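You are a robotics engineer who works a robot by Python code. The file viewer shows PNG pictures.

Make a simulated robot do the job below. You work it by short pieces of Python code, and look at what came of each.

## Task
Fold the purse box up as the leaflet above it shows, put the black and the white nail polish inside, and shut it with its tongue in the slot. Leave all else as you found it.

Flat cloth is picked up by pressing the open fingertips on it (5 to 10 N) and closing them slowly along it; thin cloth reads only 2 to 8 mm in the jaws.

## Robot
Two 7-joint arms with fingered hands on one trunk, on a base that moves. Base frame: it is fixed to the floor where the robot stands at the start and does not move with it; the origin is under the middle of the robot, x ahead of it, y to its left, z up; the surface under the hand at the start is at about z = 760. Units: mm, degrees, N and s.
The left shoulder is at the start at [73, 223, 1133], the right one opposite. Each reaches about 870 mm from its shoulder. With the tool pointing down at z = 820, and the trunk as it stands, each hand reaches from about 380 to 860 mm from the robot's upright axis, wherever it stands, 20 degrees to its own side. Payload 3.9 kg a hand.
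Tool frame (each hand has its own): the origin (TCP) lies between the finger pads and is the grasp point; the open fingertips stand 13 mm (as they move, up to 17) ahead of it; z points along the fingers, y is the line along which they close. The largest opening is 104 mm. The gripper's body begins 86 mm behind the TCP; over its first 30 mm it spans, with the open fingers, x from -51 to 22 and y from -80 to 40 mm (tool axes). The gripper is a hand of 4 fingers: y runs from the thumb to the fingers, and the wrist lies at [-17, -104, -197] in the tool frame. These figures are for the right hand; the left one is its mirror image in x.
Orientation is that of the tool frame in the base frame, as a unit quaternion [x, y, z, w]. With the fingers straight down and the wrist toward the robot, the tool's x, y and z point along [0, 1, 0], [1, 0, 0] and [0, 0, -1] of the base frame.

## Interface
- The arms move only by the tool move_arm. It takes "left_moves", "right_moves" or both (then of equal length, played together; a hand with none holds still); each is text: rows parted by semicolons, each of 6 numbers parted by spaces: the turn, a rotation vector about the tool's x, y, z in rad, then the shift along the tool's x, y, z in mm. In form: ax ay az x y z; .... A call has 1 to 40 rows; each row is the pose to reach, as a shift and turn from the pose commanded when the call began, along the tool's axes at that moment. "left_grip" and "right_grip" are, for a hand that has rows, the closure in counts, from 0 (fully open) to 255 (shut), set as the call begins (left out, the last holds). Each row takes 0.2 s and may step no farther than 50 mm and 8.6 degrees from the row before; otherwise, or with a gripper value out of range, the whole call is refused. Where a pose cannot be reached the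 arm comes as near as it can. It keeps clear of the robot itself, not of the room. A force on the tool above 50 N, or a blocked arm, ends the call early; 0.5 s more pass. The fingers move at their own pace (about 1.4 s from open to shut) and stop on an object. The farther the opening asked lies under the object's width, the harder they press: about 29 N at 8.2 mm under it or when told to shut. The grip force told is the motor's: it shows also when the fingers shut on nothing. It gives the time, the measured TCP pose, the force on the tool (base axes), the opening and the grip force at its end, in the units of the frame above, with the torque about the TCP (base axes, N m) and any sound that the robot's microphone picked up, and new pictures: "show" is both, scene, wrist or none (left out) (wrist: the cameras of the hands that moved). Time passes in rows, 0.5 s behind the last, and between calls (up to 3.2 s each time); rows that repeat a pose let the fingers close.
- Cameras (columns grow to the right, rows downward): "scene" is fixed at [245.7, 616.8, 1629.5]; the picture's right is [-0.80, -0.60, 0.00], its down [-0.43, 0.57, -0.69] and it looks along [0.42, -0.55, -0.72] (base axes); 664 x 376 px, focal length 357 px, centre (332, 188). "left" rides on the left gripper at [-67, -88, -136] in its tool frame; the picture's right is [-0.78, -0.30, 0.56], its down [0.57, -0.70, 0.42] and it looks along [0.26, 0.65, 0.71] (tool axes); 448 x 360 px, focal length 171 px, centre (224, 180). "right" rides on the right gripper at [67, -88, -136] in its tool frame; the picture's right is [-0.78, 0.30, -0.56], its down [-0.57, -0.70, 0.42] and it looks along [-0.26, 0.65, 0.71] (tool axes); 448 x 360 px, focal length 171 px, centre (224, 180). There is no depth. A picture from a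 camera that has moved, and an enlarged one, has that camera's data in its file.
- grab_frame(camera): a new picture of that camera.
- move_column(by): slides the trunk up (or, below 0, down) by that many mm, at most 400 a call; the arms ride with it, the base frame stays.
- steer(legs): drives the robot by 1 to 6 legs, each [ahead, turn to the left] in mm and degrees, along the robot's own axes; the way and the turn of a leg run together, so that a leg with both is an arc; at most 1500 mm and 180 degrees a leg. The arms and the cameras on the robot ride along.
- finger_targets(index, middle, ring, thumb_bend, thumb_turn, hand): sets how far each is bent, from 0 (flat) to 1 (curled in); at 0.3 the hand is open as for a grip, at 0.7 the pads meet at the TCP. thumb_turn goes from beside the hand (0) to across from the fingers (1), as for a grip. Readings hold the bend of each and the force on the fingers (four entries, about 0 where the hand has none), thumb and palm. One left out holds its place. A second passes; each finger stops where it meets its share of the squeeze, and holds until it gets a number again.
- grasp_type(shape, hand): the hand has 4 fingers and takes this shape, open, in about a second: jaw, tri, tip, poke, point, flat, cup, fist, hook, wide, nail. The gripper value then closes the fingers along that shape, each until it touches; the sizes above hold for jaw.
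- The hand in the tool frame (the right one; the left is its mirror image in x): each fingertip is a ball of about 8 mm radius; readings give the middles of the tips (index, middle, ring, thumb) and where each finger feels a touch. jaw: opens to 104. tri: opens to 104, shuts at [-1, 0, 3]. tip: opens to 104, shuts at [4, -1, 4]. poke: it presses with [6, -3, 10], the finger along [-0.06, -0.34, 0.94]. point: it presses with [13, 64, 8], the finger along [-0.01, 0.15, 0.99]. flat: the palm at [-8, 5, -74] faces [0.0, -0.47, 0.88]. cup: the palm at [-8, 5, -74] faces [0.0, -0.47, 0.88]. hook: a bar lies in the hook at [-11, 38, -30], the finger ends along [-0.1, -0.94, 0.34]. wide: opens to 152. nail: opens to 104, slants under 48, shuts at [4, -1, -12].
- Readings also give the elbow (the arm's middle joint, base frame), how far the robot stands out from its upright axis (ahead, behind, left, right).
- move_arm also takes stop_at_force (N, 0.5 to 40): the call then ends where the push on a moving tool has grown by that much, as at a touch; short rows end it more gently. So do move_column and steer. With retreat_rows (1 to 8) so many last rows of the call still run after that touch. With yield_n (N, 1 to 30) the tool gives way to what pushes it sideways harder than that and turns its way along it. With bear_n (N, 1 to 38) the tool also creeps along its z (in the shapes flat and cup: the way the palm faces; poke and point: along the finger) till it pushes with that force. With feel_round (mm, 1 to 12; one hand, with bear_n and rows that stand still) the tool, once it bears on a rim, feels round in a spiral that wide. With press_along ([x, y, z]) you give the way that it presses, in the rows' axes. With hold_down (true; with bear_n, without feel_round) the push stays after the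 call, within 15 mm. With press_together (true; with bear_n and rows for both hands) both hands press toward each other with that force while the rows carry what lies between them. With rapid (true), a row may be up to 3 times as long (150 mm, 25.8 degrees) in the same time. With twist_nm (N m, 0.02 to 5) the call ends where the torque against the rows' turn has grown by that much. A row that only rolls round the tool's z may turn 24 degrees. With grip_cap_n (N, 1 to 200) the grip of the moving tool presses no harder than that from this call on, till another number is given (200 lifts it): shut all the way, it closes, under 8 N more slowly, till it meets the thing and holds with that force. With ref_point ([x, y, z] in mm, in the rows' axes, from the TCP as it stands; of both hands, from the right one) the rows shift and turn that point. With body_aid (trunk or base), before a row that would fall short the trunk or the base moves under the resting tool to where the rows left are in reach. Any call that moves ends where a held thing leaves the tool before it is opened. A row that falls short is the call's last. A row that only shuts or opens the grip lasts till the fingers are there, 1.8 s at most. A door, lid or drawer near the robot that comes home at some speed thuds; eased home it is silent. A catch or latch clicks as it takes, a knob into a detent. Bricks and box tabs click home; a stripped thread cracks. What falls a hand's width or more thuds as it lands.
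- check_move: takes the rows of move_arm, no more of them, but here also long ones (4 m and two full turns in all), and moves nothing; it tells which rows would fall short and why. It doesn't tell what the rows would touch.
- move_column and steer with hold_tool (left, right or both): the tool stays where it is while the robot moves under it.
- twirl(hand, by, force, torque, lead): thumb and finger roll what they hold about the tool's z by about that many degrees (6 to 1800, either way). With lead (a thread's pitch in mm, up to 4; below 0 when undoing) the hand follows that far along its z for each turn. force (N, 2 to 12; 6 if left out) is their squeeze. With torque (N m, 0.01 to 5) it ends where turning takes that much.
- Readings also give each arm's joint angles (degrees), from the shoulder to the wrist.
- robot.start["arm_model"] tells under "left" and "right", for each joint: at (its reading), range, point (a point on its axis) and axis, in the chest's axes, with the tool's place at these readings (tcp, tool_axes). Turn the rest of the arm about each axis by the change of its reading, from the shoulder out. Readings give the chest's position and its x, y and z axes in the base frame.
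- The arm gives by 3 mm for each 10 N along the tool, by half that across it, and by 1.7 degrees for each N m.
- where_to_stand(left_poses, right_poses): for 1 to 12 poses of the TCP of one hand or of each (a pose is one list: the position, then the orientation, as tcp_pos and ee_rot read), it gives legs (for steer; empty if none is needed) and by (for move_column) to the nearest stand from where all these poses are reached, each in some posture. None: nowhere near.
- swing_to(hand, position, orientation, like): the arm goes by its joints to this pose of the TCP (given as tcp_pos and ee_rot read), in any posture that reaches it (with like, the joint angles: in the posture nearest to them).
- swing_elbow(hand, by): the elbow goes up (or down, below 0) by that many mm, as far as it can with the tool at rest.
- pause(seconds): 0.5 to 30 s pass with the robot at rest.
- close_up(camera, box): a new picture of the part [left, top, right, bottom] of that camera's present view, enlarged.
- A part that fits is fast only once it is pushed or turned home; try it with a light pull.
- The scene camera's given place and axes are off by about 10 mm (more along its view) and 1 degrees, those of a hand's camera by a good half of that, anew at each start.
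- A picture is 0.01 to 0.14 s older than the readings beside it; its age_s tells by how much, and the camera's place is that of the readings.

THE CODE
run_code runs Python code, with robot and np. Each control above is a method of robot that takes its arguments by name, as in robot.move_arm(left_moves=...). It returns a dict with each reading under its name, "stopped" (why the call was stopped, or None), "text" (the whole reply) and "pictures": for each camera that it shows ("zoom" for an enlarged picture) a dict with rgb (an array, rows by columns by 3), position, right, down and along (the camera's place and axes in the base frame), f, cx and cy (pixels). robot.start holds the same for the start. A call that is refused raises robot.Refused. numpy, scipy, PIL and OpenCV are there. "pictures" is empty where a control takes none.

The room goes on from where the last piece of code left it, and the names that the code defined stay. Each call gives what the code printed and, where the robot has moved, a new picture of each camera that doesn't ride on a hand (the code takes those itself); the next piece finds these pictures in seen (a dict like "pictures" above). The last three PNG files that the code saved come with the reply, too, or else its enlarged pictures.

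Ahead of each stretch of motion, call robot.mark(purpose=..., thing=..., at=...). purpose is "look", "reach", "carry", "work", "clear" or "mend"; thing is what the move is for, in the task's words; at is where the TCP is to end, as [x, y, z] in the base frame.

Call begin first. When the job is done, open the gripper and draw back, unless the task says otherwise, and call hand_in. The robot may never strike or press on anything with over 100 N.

Request:
begin()

```text
The code runs in /workdir/runs/start0.
time_s: 0.0
left_tcp_pos: [436.9, 253.8, 938.6]
left_ee_rot: [0.707, 0.707, 0.0, 0.0]
left_wrist_force: [0.9, -0.5, -1.2]
left_ft_torque: [0.02, 0.03, -0.01]
left_grip_width: 103.8
left_gripper_force: 0.0
left_shape: jaw
left_bend: [0.3, 0.3, 0.3, 0.3, 0.98]
left_finger forces: [0.1, 0.0, 0.0, 0.0, 0.0, 0.0]
left_fingertips: [[-11.8, 60.1, 3.3], [11.2, 59.7, 4.4], [35.5, 59.3, -0.2], [0.4, -59.4, 1.5]]
left_joint angles: [7.6, 1.0, -0.9, 143.8, -0.8, -114.0, 2.8]
left_elbow: [138.7, 226.5, 850.8]
right_tcp_pos: [476.6, -69.0, 1005.6]
right_ee_rot: [0.707, 0.707, 0.0, 0.001]
right_wrist_force: [-1.0, 0.2, 0.9]
right_ft_torque: [0.01, 0.0, 0.02]
right_grip_width: 103.3
right_gripper_force: 0.1
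right_shape: jaw
right_bend: [0.3, 0.3, 0.3, 0.3, 0.98]
right_finger forces: [0.1, 0.0, 0.0, 0.0, 0.0, 0.0]
right_fingertips: [[12.4, 59.2, 3.3], [-11.4, 60.4, 3.2], [-34.2, 58.7, -0.4], [-0.2, -60.8, 1.3]]
right_joint angles: [67.0, 60.7, -44.2, 122.6, -119.3, 94.7, -112.0]
right_elbow: [304.4, -413.8, 1134.6]
trunk travel left (down, up): [-585.0, 355.0]
robot x, y, heading: [-1.2, -0.8, 0.0]
stands out: [553.0, 235.0, 306.0, 488.0]
chest position: [0.5, -0.0, 1133.7]
chest axes: [[1.0, 0.0, -0.0002], [0.0, 1.0, 0.0], [0.0002, 0.0, 1.0]]
at 0 s; pictures: scene
```

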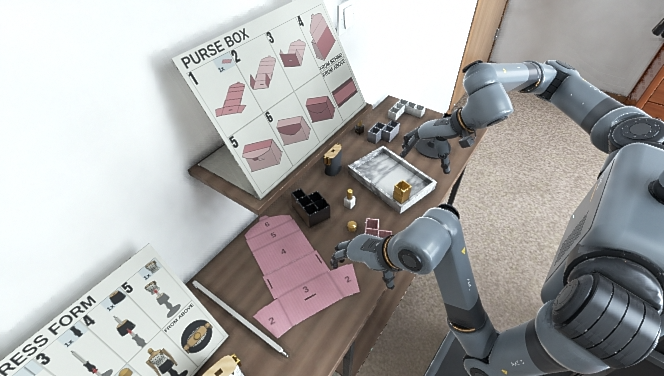

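```python
from PIL import Image
import os
print(robot.start.keys())
def save(p,name,scale=1):
    im=Image.fromarray(np.asarray(p['rgb']).astype('uint8'))
    if scale!=1: im=im.resize((int(im.width*scale),int(im.height*scale)),Image.LANCZOS)
    im.save(name); return im
r=robot.close_up(camera='scene',box=[165,0,375,205]); z=r['pictures']['zoom']; print(z['rgb'].shape,{k:v for k,v in z.items() if k!='rgb'}); save(z,'a.png')
r=robot.close_up(camera='scene',box=[220,190,400,350]); z=r['pictures']['zoom']; save(z,'b.png')
r=robot.close_up(camera='scene',box=[280,90,460,250]); z=r['pictures']['zoom']; save(z,'c.png')
print(robot.start['arm_model'])
```

```text
dict_keys(['stopped', 'text', 'time_s', 'left_tcp_pos', 'left_ee_rot', 'left_wrist_force', 'left_ft_torque', 'left_grip_width', 'left_gripper_force', 'left_shape', 'left_bend', 'left_finger forces', 'left_fingertips', 'left_joint angles', 'left_elbow', 'right_tcp_pos', 'right_ee_rot', 'right_wrist_force', 'right_ft_torque', 'right_grip_width', 'right_gripper_force', 'right_shape', 'right_bend', 'right_finger forces', 'right_fingertips', 'right_joint angles', 'right_elbow', 'trunk travel left (down, up)', 'robot x, y, heading', 'stands out', 'chest position', 'chest axes', 'pictures', 'arm_model'])
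(376, 664, 3) {'position': array([ 245.7,  616.8, 1629.5]), 'right': array([-0.7974, -0.6035,  0.    ]), 'down': array([-0.4341,  0.5735, -0.6947]), 'along': array([ 0.4192, -0.554 , -0.7193]), 'f': 654.6, 'cx': 445.7, 'cy': 344.8, 'age_s': 0.029}
{'left': {'at': [7.59, 1.05, -0.9, 143.75, -0.84, -114.03, 2.83], 'range': [[-66.0, 170.0], [-23.0, 147.0], [-147.0, 147.0], [2.0, 144.0], [-164.0, 164.0], [-115.0, 115.0], [-172.0, 172.0]], 'point': [[69.8, 153.6, 0.1], [72.5, 223.0, 0.2], [83.6, 224.4, -85.8], [138.8, 225.9, -282.8], [217.5, 220.0, -201.9], [332.0, 271.0, 2.6], [365.1, 271.0, -41.3]], 'axis': [[0.0, -0.9553, -0.2955], [0.9912, -0.039, 0.1264], [-0.1271, -0.0158, 0.9918], [-0.0523, -0.9984, -0.0226], [-0.4832, 0.0451, -0.8743], [-0.0395, -0.9988, -0.0297], [-0.602, 0.0001, 0.7985]], 'slides': [False, False, False, False, False, False, False], 'tcp': [436.4, 254.2, -193.9], 'tool_axes': [[0.0001, 1.0, 0.0], [1.0, -0.0001, 0.0002], [0.0002, 0.0, -1.0]]}, 'right': {'at': [67.01, 60.75, -44.24, 122.59, -119.29, 94.67, -112.01], 'range': [[-66.0, 170.0], [-23.0, 147.0], [-147.0, 147.0], [2.0, 144.0], [-164.0, 164.0], [-115.0, 115.0], [-172.0, 172.0]], 'point': [[69.8, -153.5, 0.1], [88.7, -219.3, 12.0], [146.6, -283.7, 6.3], [303.2, -415.4, 1.7], [358.7, -323.2, 36.5], [370.9, -86.0, 69.3], [404.0, -86.0, 25.4]], 'axis': [[0.0, -0.9553, 0.2955], [-0.3905, -0.272, -0.8795], [0.6671, -0.742, -0.0667], [-0.1821, -0.2492, 0.9512], [0.2494, 0.924, 0.2899], [-0.7405, 0.3748, -0.5579], [0.6017, 0.0, -0.7987]], 'slides': [False, False, False, False, False, False, False], 'tcp': [475.3, -69.2, -127.2], 'tool_axes': [[0.0001, 1.0, 0.0], [1.0, -0.0001, -0.0001], [-0.0001, 0.0, -1.0]]}}
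at 0 s; pictures: a.png, b.png, c.png
```

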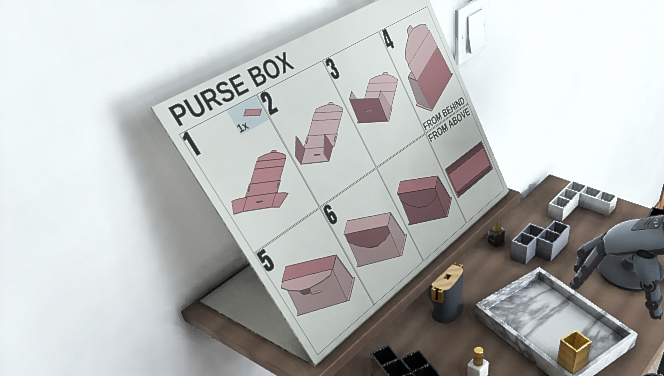

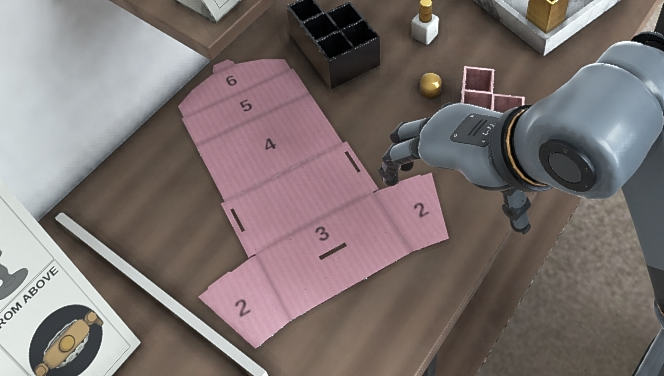

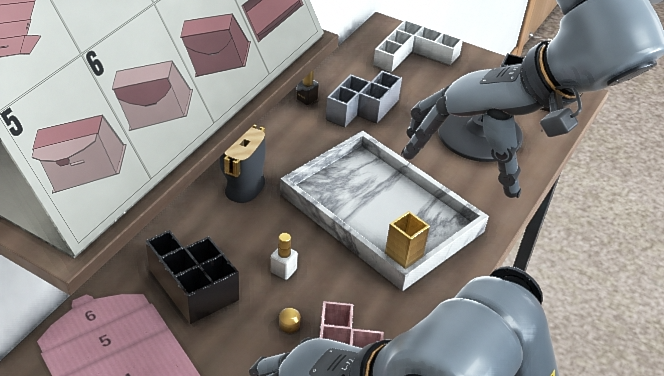

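```python
def cu(cam,box,name=None):
    r=robot.close_up(camera=cam,box=list(box)); z=r['pictures']['zoom']
    if name: save(z,name)
    return z
z=cu('scene',[190,50,300,125],'a.png')
z=cu('scene',[265,5,365,100],'b.png')
z=cu('scene',[230,85,350,185],'c.png')
```

```text
at 0 s; pictures: a.png, b.png, c.png
```

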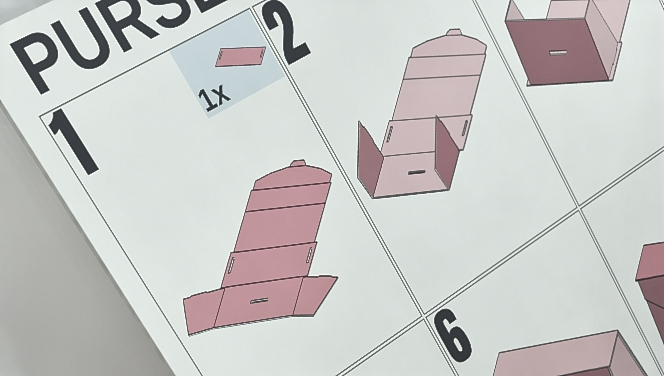

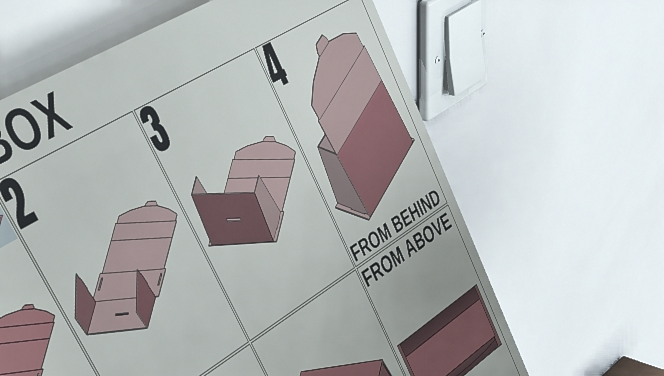

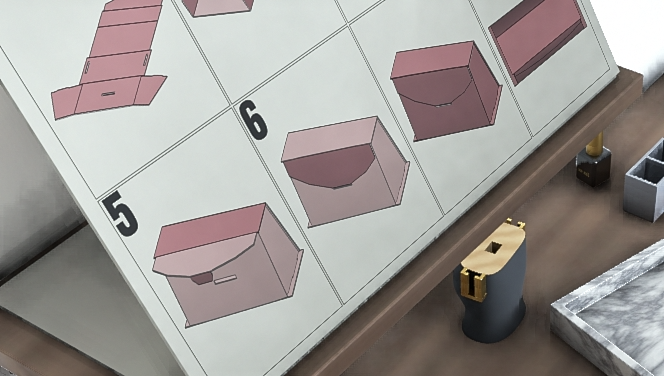

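```python
z=cu('scene',[238,205,348,267],'a.png')
z=cu('scene',[250,250,360,345],'b.png')
z=cu('scene',[290,240,380,310],'c.png')
```

```text
at 0 s; pictures: a.png, b.png, c.png
```

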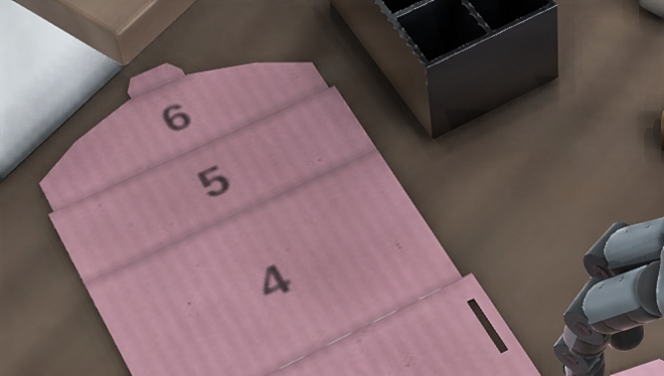

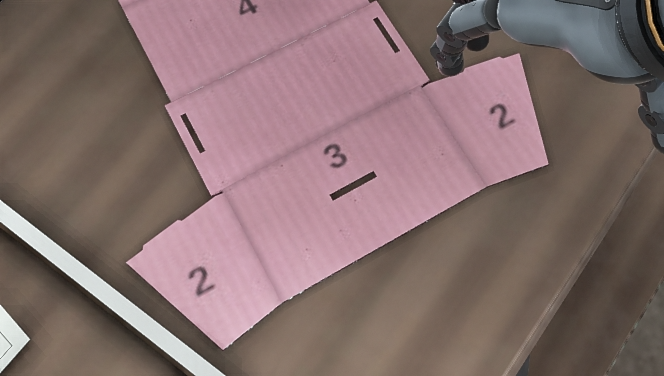

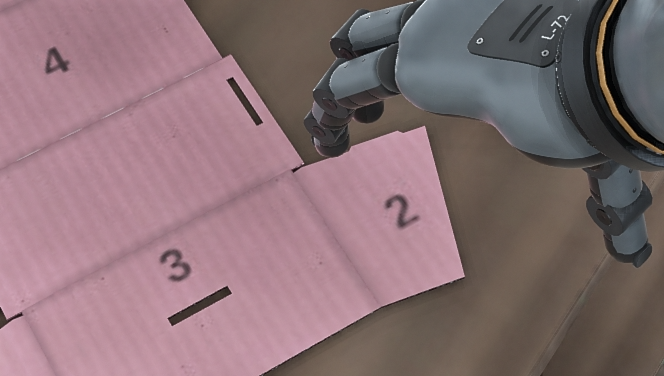

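```python
L0=robot.grab_frame(camera='left')['pictures']['left']; R0=robot.grab_frame(camera='right')['pictures']['right']
S0=robot.grab_frame(camera='scene')['pictures']['scene']
save(L0,'a.png',2); save(R0,'b.png',2)
for p in (L0,R0): print({k:v for k,v in p.items() if k!='rgb'})
```

```text
{'position': array([ 347.1,  186.1, 1075.3]), 'right': array([-0.2971, -0.7753, -0.5573]), 'down': array([-0.7012,  0.5734, -0.4238]), 'along': array([ 0.6481,  0.2649, -0.714 ]), 'f': 170.6, 'cx': 224.0, 'cy': 180.0, 'age_s': 0.033}
{'position': array([ 387.1,   -1.3, 1140.7]), 'right': array([ 0.2968, -0.7755,  0.5572]), 'down': array([-0.7004, -0.5734, -0.4249]), 'along': array([ 0.6491, -0.2642, -0.7134]), 'f': 170.6, 'cx': 224.0, 'cy': 180.0, 'age_s': 0.048}
at 0 s; pictures: a.png, b.png
```

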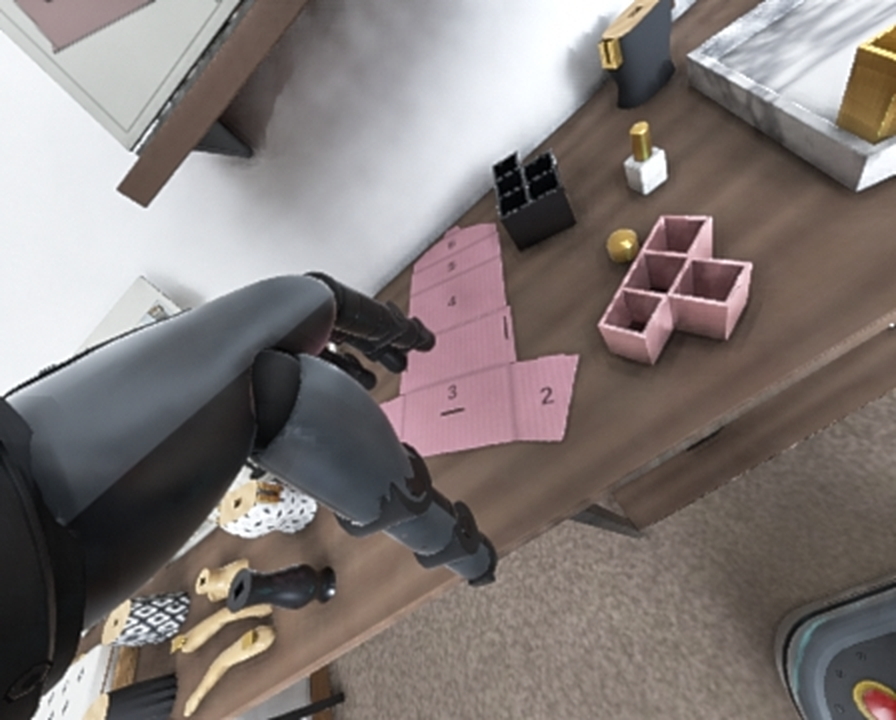

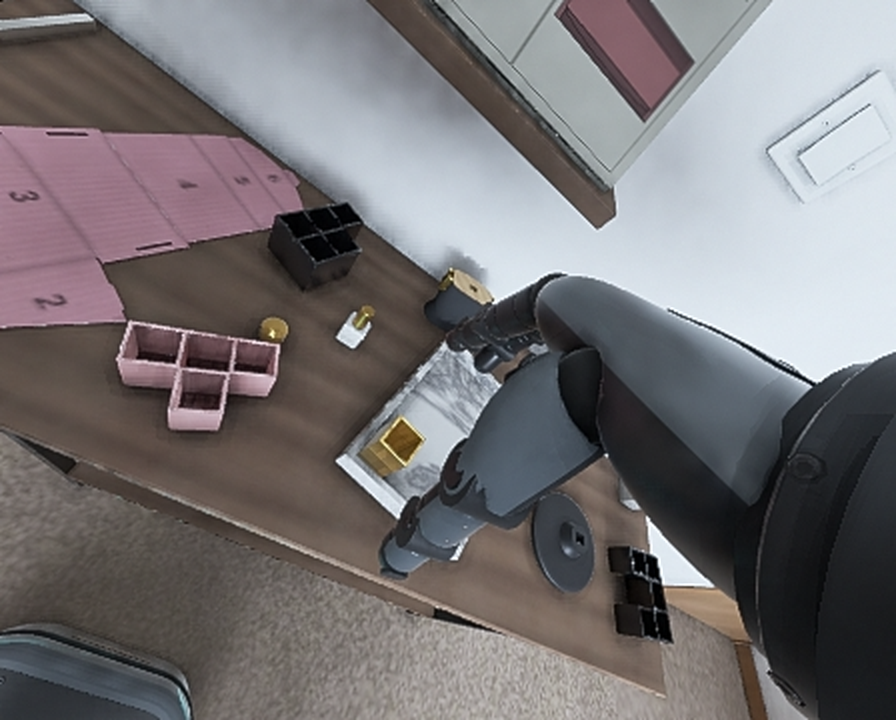

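```python
import cv2
from PIL import ImageDraw
from scipy.spatial.transform import Rotation as Rot
np.set_printoptions(precision=1,suppress=True,linewidth=160)
def proj(p,X):
    X=np.asarray(X,float); d=X-np.asarray(p['position'])
    zc=d@np.asarray(p['along'])
    return np.stack([p['cx']+p['f']*(d@np.asarray(p['right']))/zc, p['cy']+p['f']*(d@np.asarray(p['down']))/zc],-1)
def ray(p,uv):
    d=np.asarray(p['along'])+np.asarray(p['right'])*(uv[0]-p['cx'])/p['f']+np.asarray(p['down'])*(uv[1]-p['cy'])/p['f']
    return np.asarray(p['position'],float),d/np.linalg.norm(d)
def onz(p,uv,z=760):
    o,d=ray(p,uv); return o+d*(z-o[2])/d[2]
def tri(obs):
    A=np.zeros((3,3));b=np.zeros(3)
    for p,uv in obs:
        o,d=ray(p,uv); M=np.eye(3)-np.outer(d,d); A+=M;b+=M@o
    X=np.linalg.solve(A,b)
    return X,[float(np.round(np.linalg.norm(np.cross(X-ray(p,uv)[0],ray(p,uv)[1])),1)) for p,uv in obs]
def ortho(p,xr,yr,z=760,s=2,grid=50,name=None):
    # picture: up=+x, left=+y
    H=int((xr[1]-xr[0])*s);W=int((yr[1]-yr[0])*s)
    jj,ii=np.meshgrid(np.arange(W),np.arange(H))
    X=np.stack([xr[1]-(ii+.5)/s,yr[1]-(jj+.5)/s,np.full(ii.shape,float(z))],-1)
    uv=(proj(p,X)-0.5).astype(np.float32)
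    im=cv2.remap(np.asarray(p['rgb']).astype('uint8'),uv[...,0],uv[...,1],cv2.INTER_CUBIC)
    im=Image.fromarray(im); d=ImageDraw.Draw(im)
    if grid:
        for x in range(int(np.ceil(xr[0]/grid))*grid,int(xr[1]),grid):
            d.line([(0,(xr[1]-x)*s),(W,(xr[1]-x)*s)],fill=(0,255,255),width=1); d.text((2,(xr[1]-x)*s),str(x),fill=(255,255,0))
        for y in range(int(np.ceil(yr[0]/grid))*grid,int(yr[1]),grid):
            d.line([((yr[1]-y)*s,0),((yr[1]-y)*s,H)],fill=(0,255,255),width=1); d.text(((yr[1]-y)*s+2,2),str(y),fill=(255,255,0))
    if name: im.save(name)
    return im
ortho(S0,(300,950),(-500,700),s=1,name='a.png')
Zb=cu('scene',[200,190,420,350])
ortho(Zb,(350,900),(0,600),s=1.6,name='b.png')
ortho(R0,(350,900),(-200,600),s=1.3,name='c.png')
```

```text
at 0 s; pictures: a.png, b.png, c.png
```

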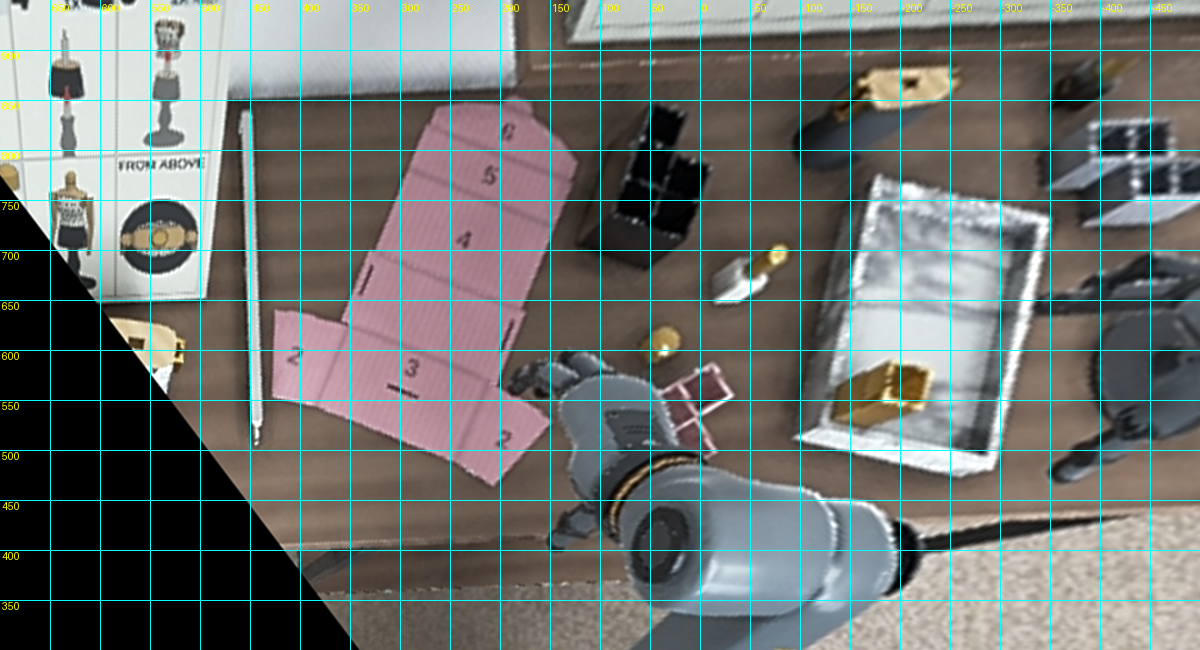

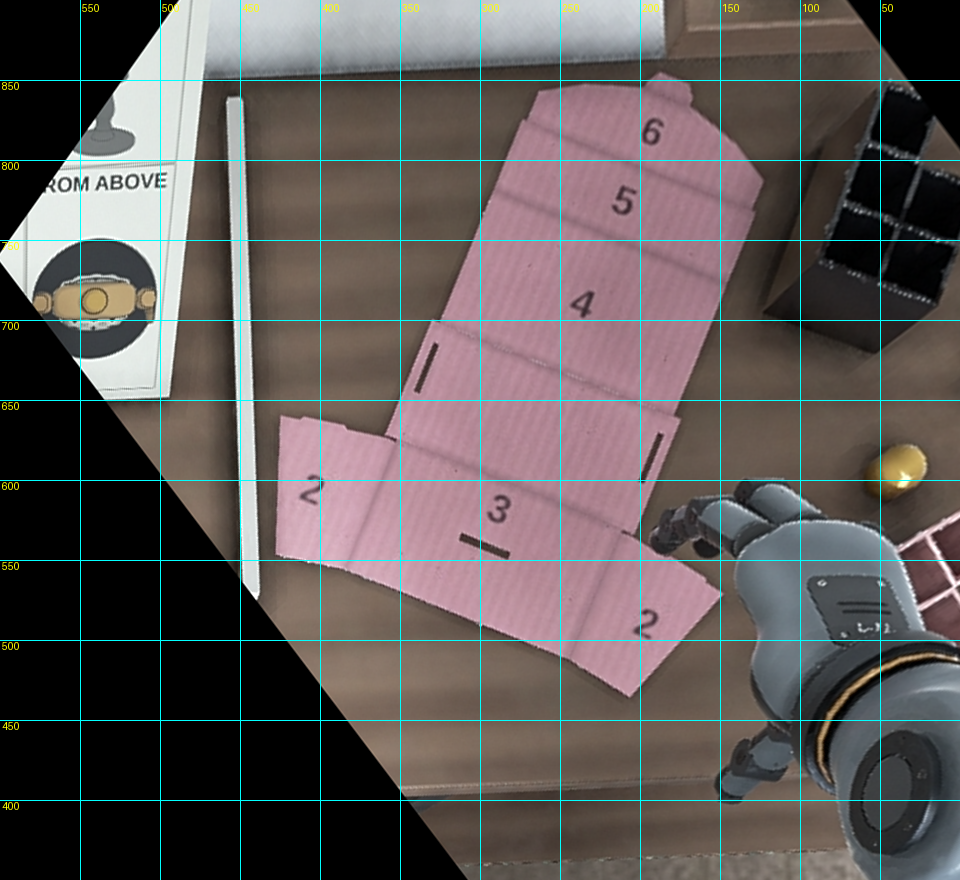

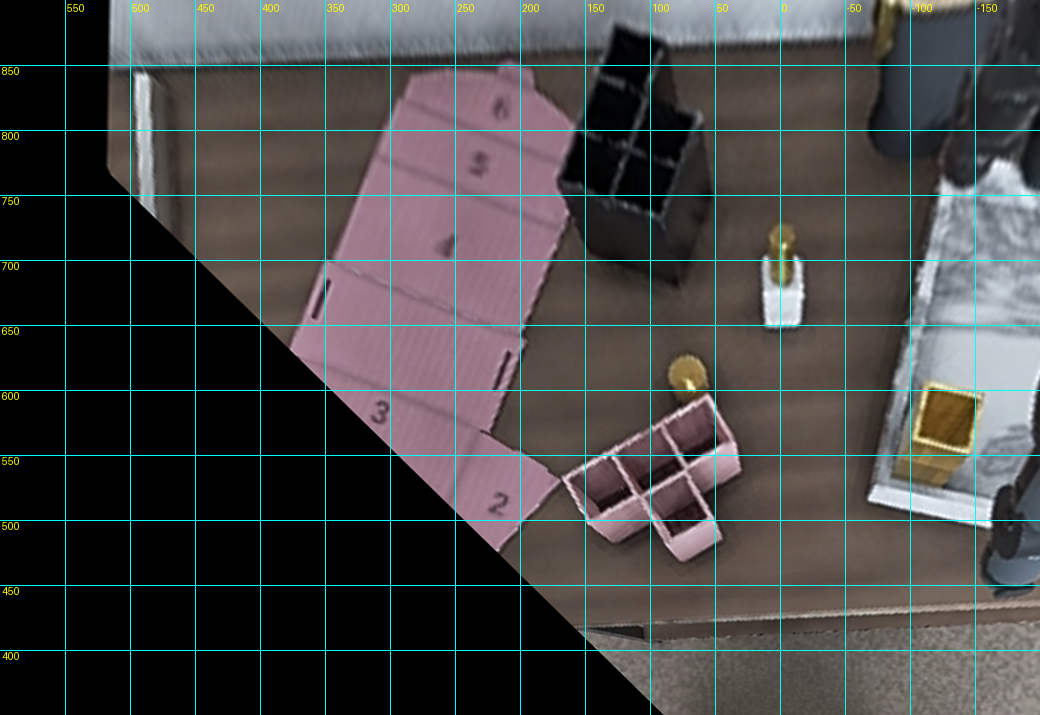

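```python
ZL=cu('left',[180,100,310,240],'a.png')
ZR=cu('right',[0,40,200,230],'b.png')
ortho(ZL,(400,900),(100,500),s=2,name='c.png')
print({k:v for k,v in ZL.items() if k!='rgb'},ZL['rgb'].shape)
```

```text
{'position': array([ 347.1,  186.1, 1075.3]), 'right': array([-0.3, -0.8, -0.6]), 'down': array([-0.7,  0.6, -0.4]), 'along': array([ 0.6,  0.3, -0.7]), 'f': 438.8, 'cx': 170.0, 'cy': 205.7, 'age_s': 0.033} (360, 448, 3)
at 0 s; pictures: a.png, b.png, c.png
```

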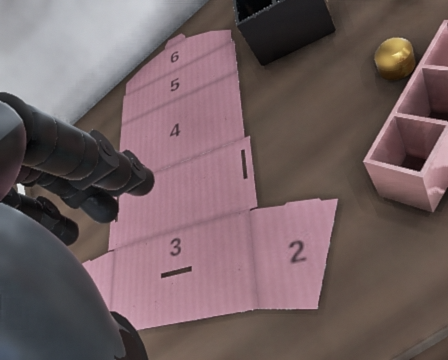

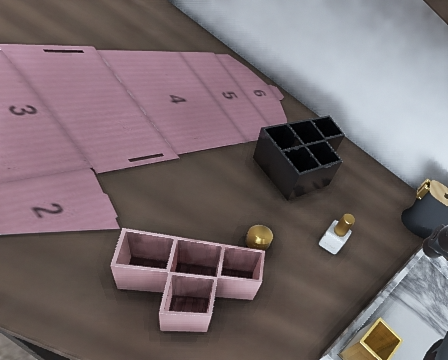

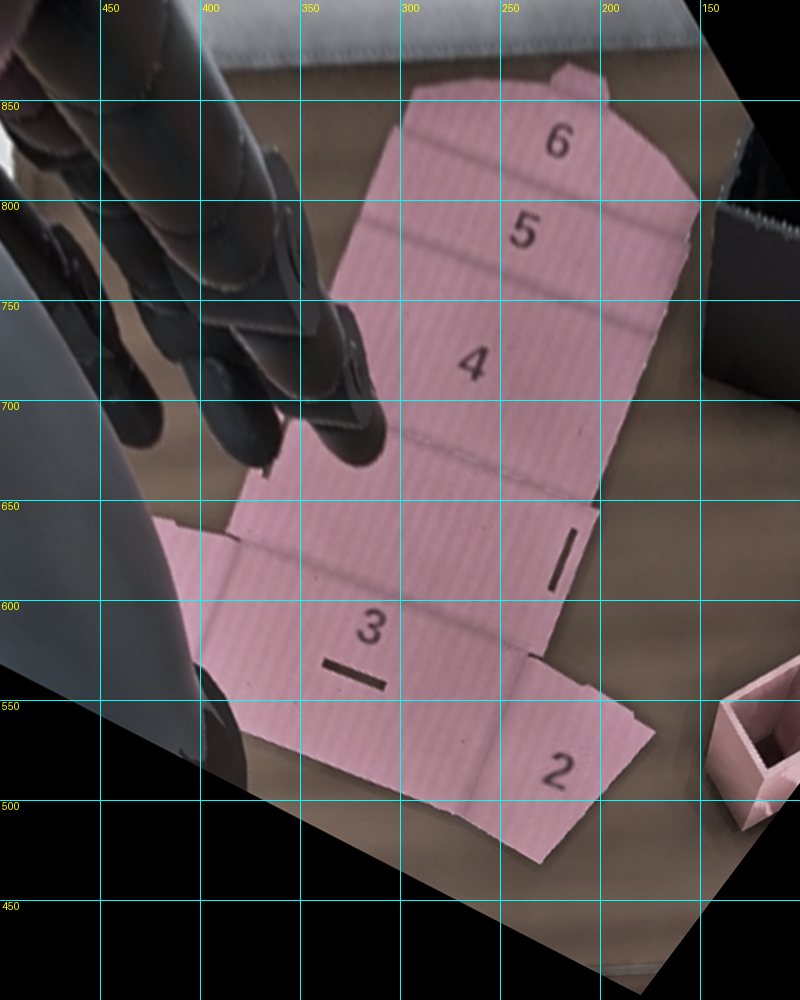

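```python
ZA=cu('left',[240,165,300,225],'a.png'); save(ZA,'a.png',2)
ZB=cu('right',[10,110,85,170]); save(ZB,'b.png',2)
ZC=cu('scene',[245,285,315,345],'c.png')
```

```text
at 0 s; pictures: a.png, b.png, c.png
```

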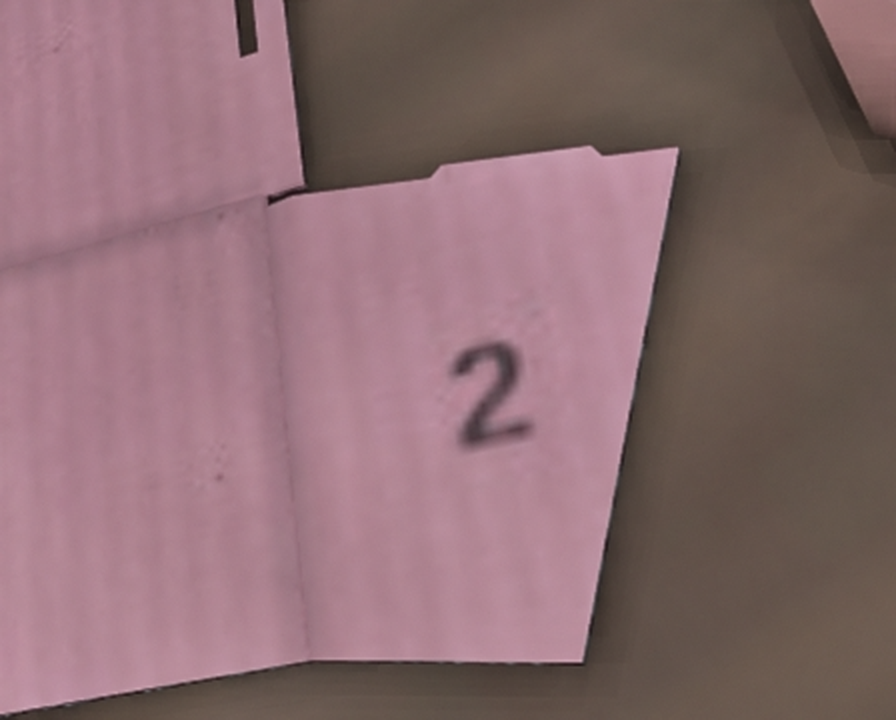

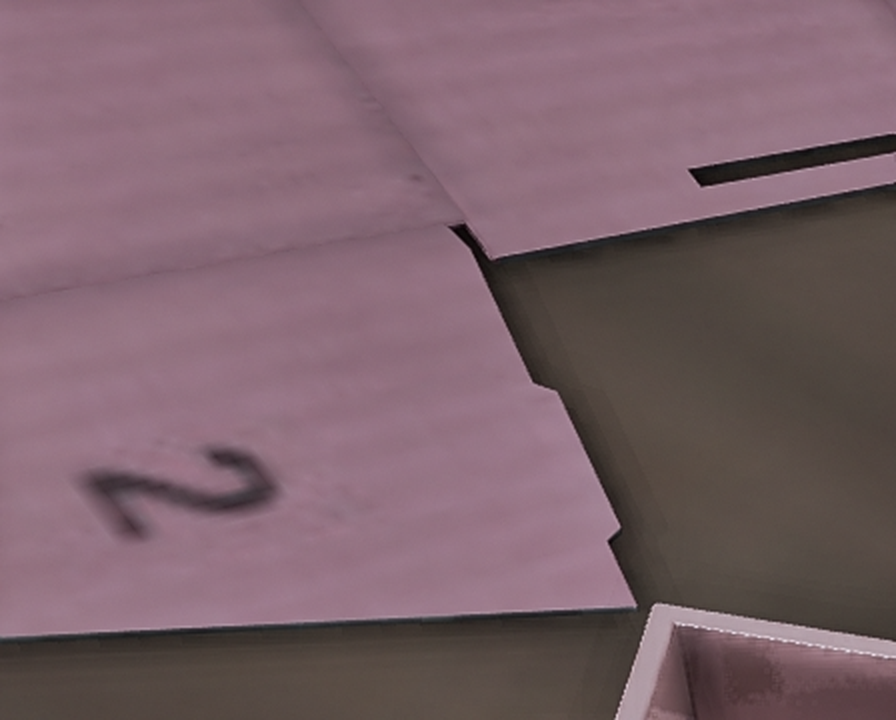

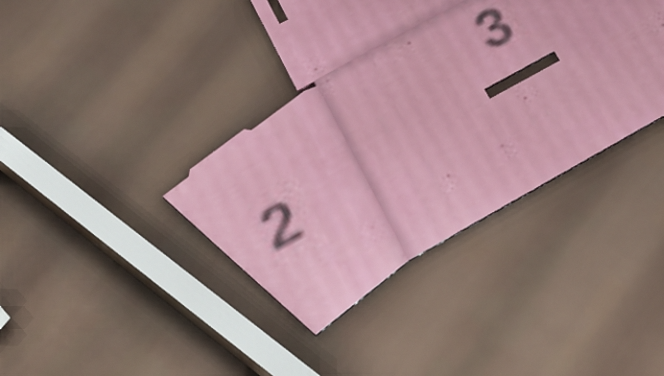

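```python
ZD=cu('scene',[300,240,370,305],'a.png')
ZE=cu('scene',[235,205,325,280],'b.png')
ZF=cu('left',[195,105,270,180]); save(ZF,'c.png',2)
```

```text
at 0 s; pictures: a.png, b.png, c.png
```

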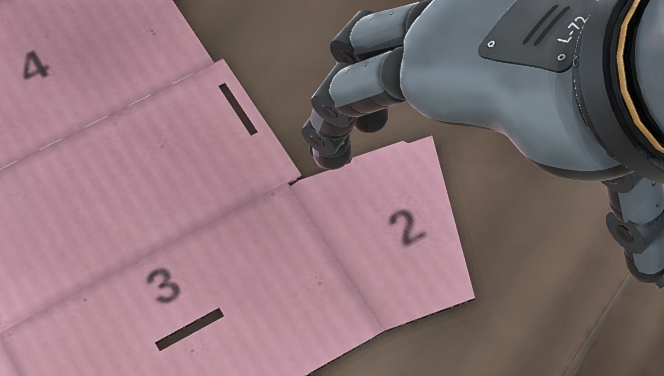

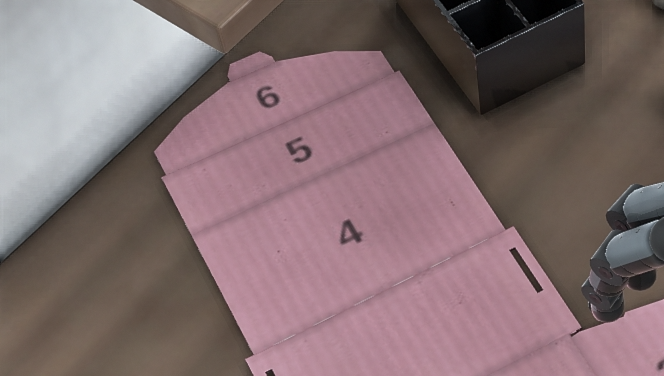

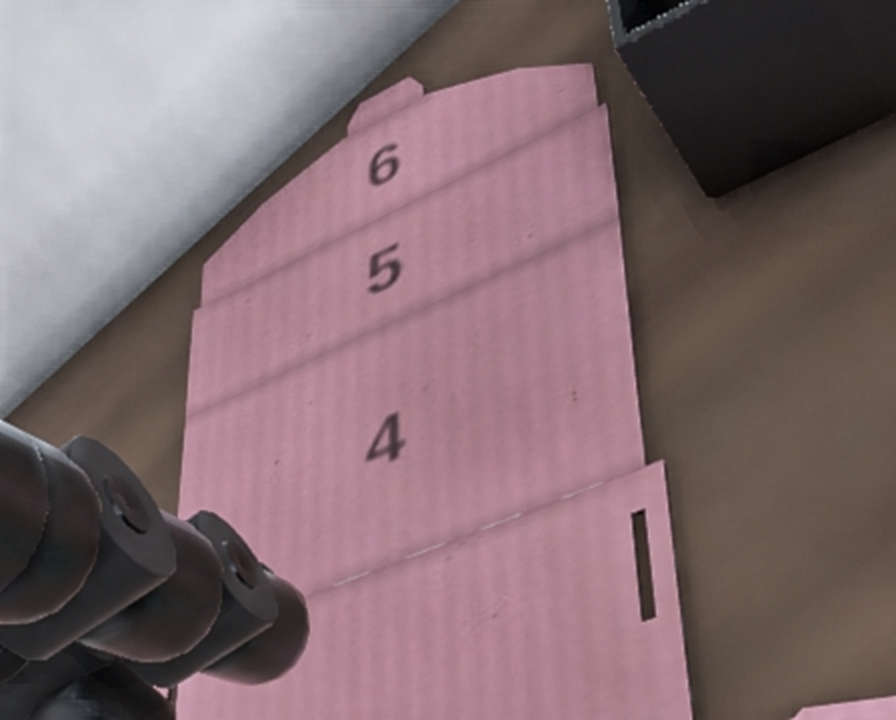

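```python
ZG=cu('right',[75,55,165,130]); save(ZG,'a.png',2)
ZH=cu('right',[0,50,100,135]); save(ZH,'b.png',2)
ZI=cu('left',[185,170,265,235]); save(ZI,'c.png',2)
```

```text
at 0 s; pictures: a.png, b.png, c.png
```

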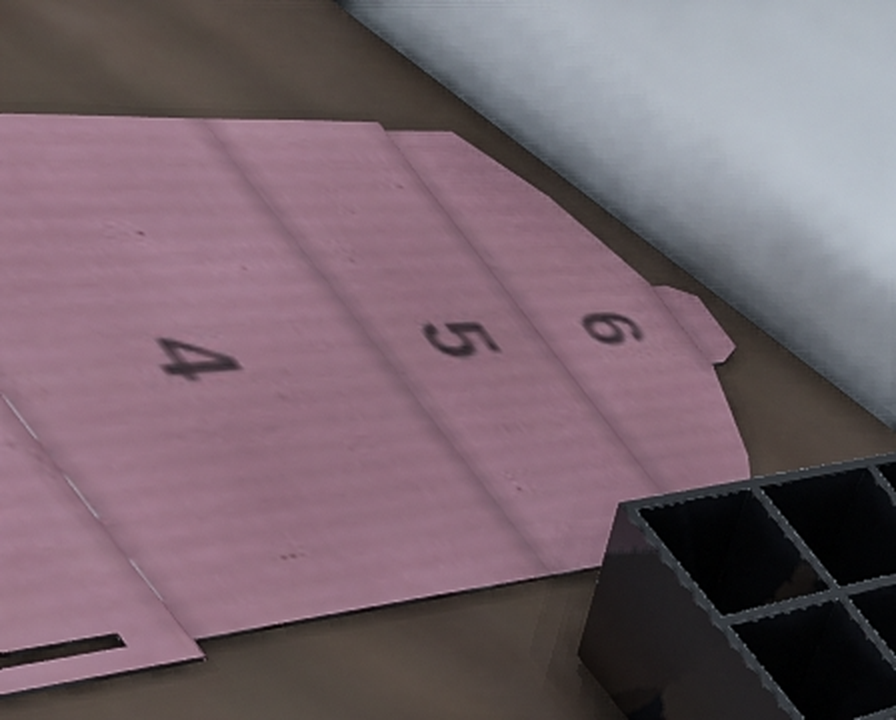

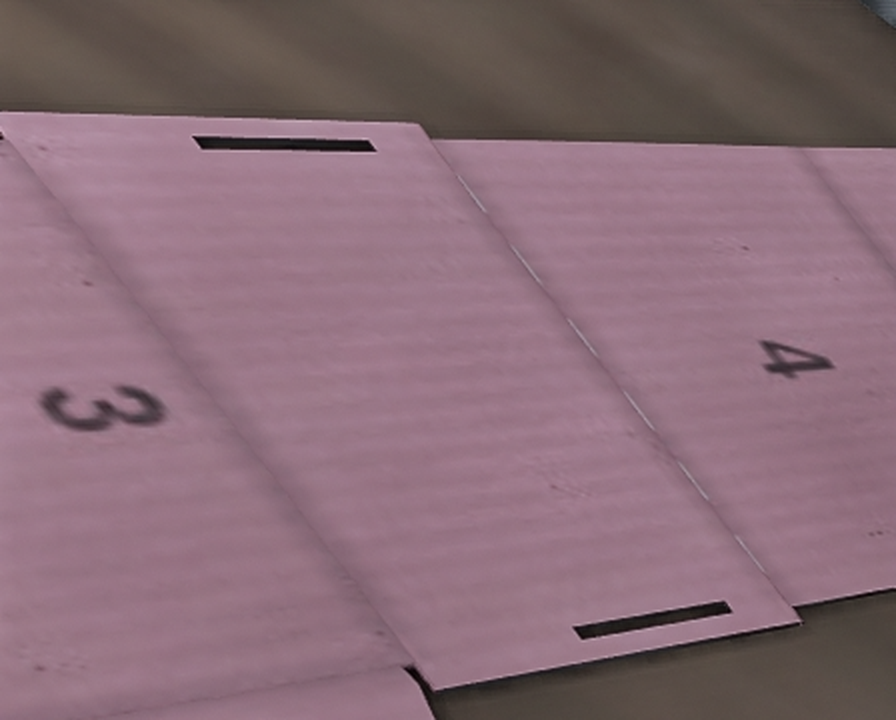

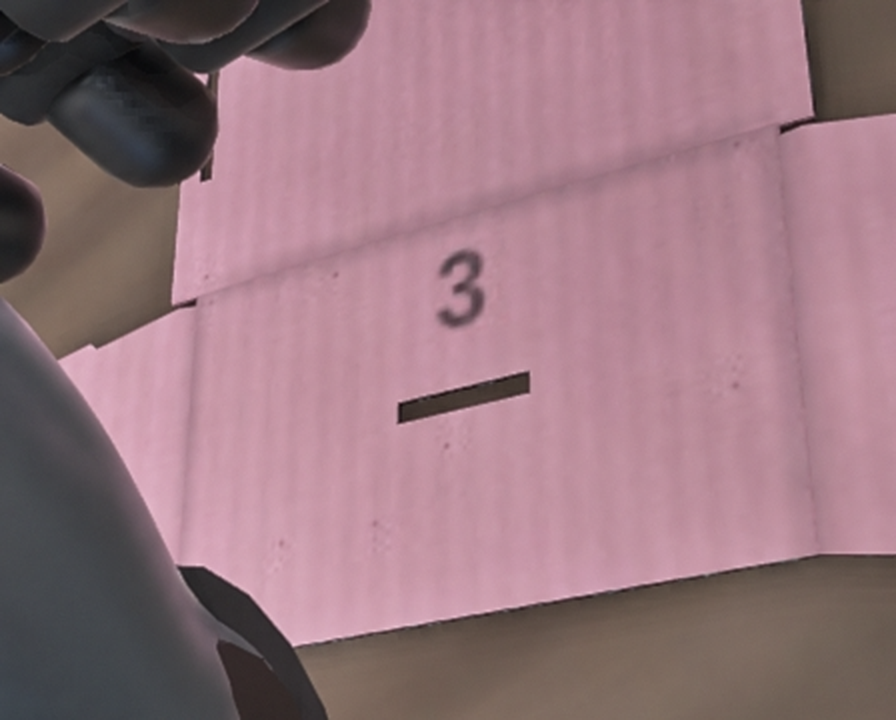

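```python
st=robot.start
def Rm(q): return Rot.from_quat(q).as_matrix()
def tips(r,h): return np.array(r[h+'_tcp_pos'])+np.array(r[h+'_fingertips'])@Rm(r[h+'_ee_rot']).T
def overlay(p,pts,name,scale=1,rad=None,lines=None):
    im=Image.fromarray(np.asarray(p['rgb']).astype('uint8'))
    if scale!=1: im=im.resize((int(im.width*scale),int(im.height*scale)),Image.LANCZOS)
    d=ImageDraw.Draw(im)
    for X in pts:
        u,v=proj(p,X)*scale
        r=3 if rad is None else rad*p['f']*scale/((np.array(X)-p['position'])@p['along'])
        d.ellipse([u-r,v-r,u+r,v+r],outline=(0,255,0))
    for ln in (lines or []):
        uv=proj(p,np.array(ln))*scale
        d.line([tuple(x) for x in uv],fill=(0,255,255),width=1)
    im.save(name); return im
ZJ=cu('left',[140,130,280,310]); overlay(ZJ,tips(st,'left'),'a.png',2,8)
ZK=cu('right',[170,130,310,310]); overlay(ZK,tips(st,'right'),'b.png',2,8)
ZM=cu('scene',[320,110,480,300]); overlay(ZM,list(tips(st,'left'))+list(tips(st,'right')),'c.png',2,8)
```

```text
at 0 s; pictures: a.png, b.png, c.png
```

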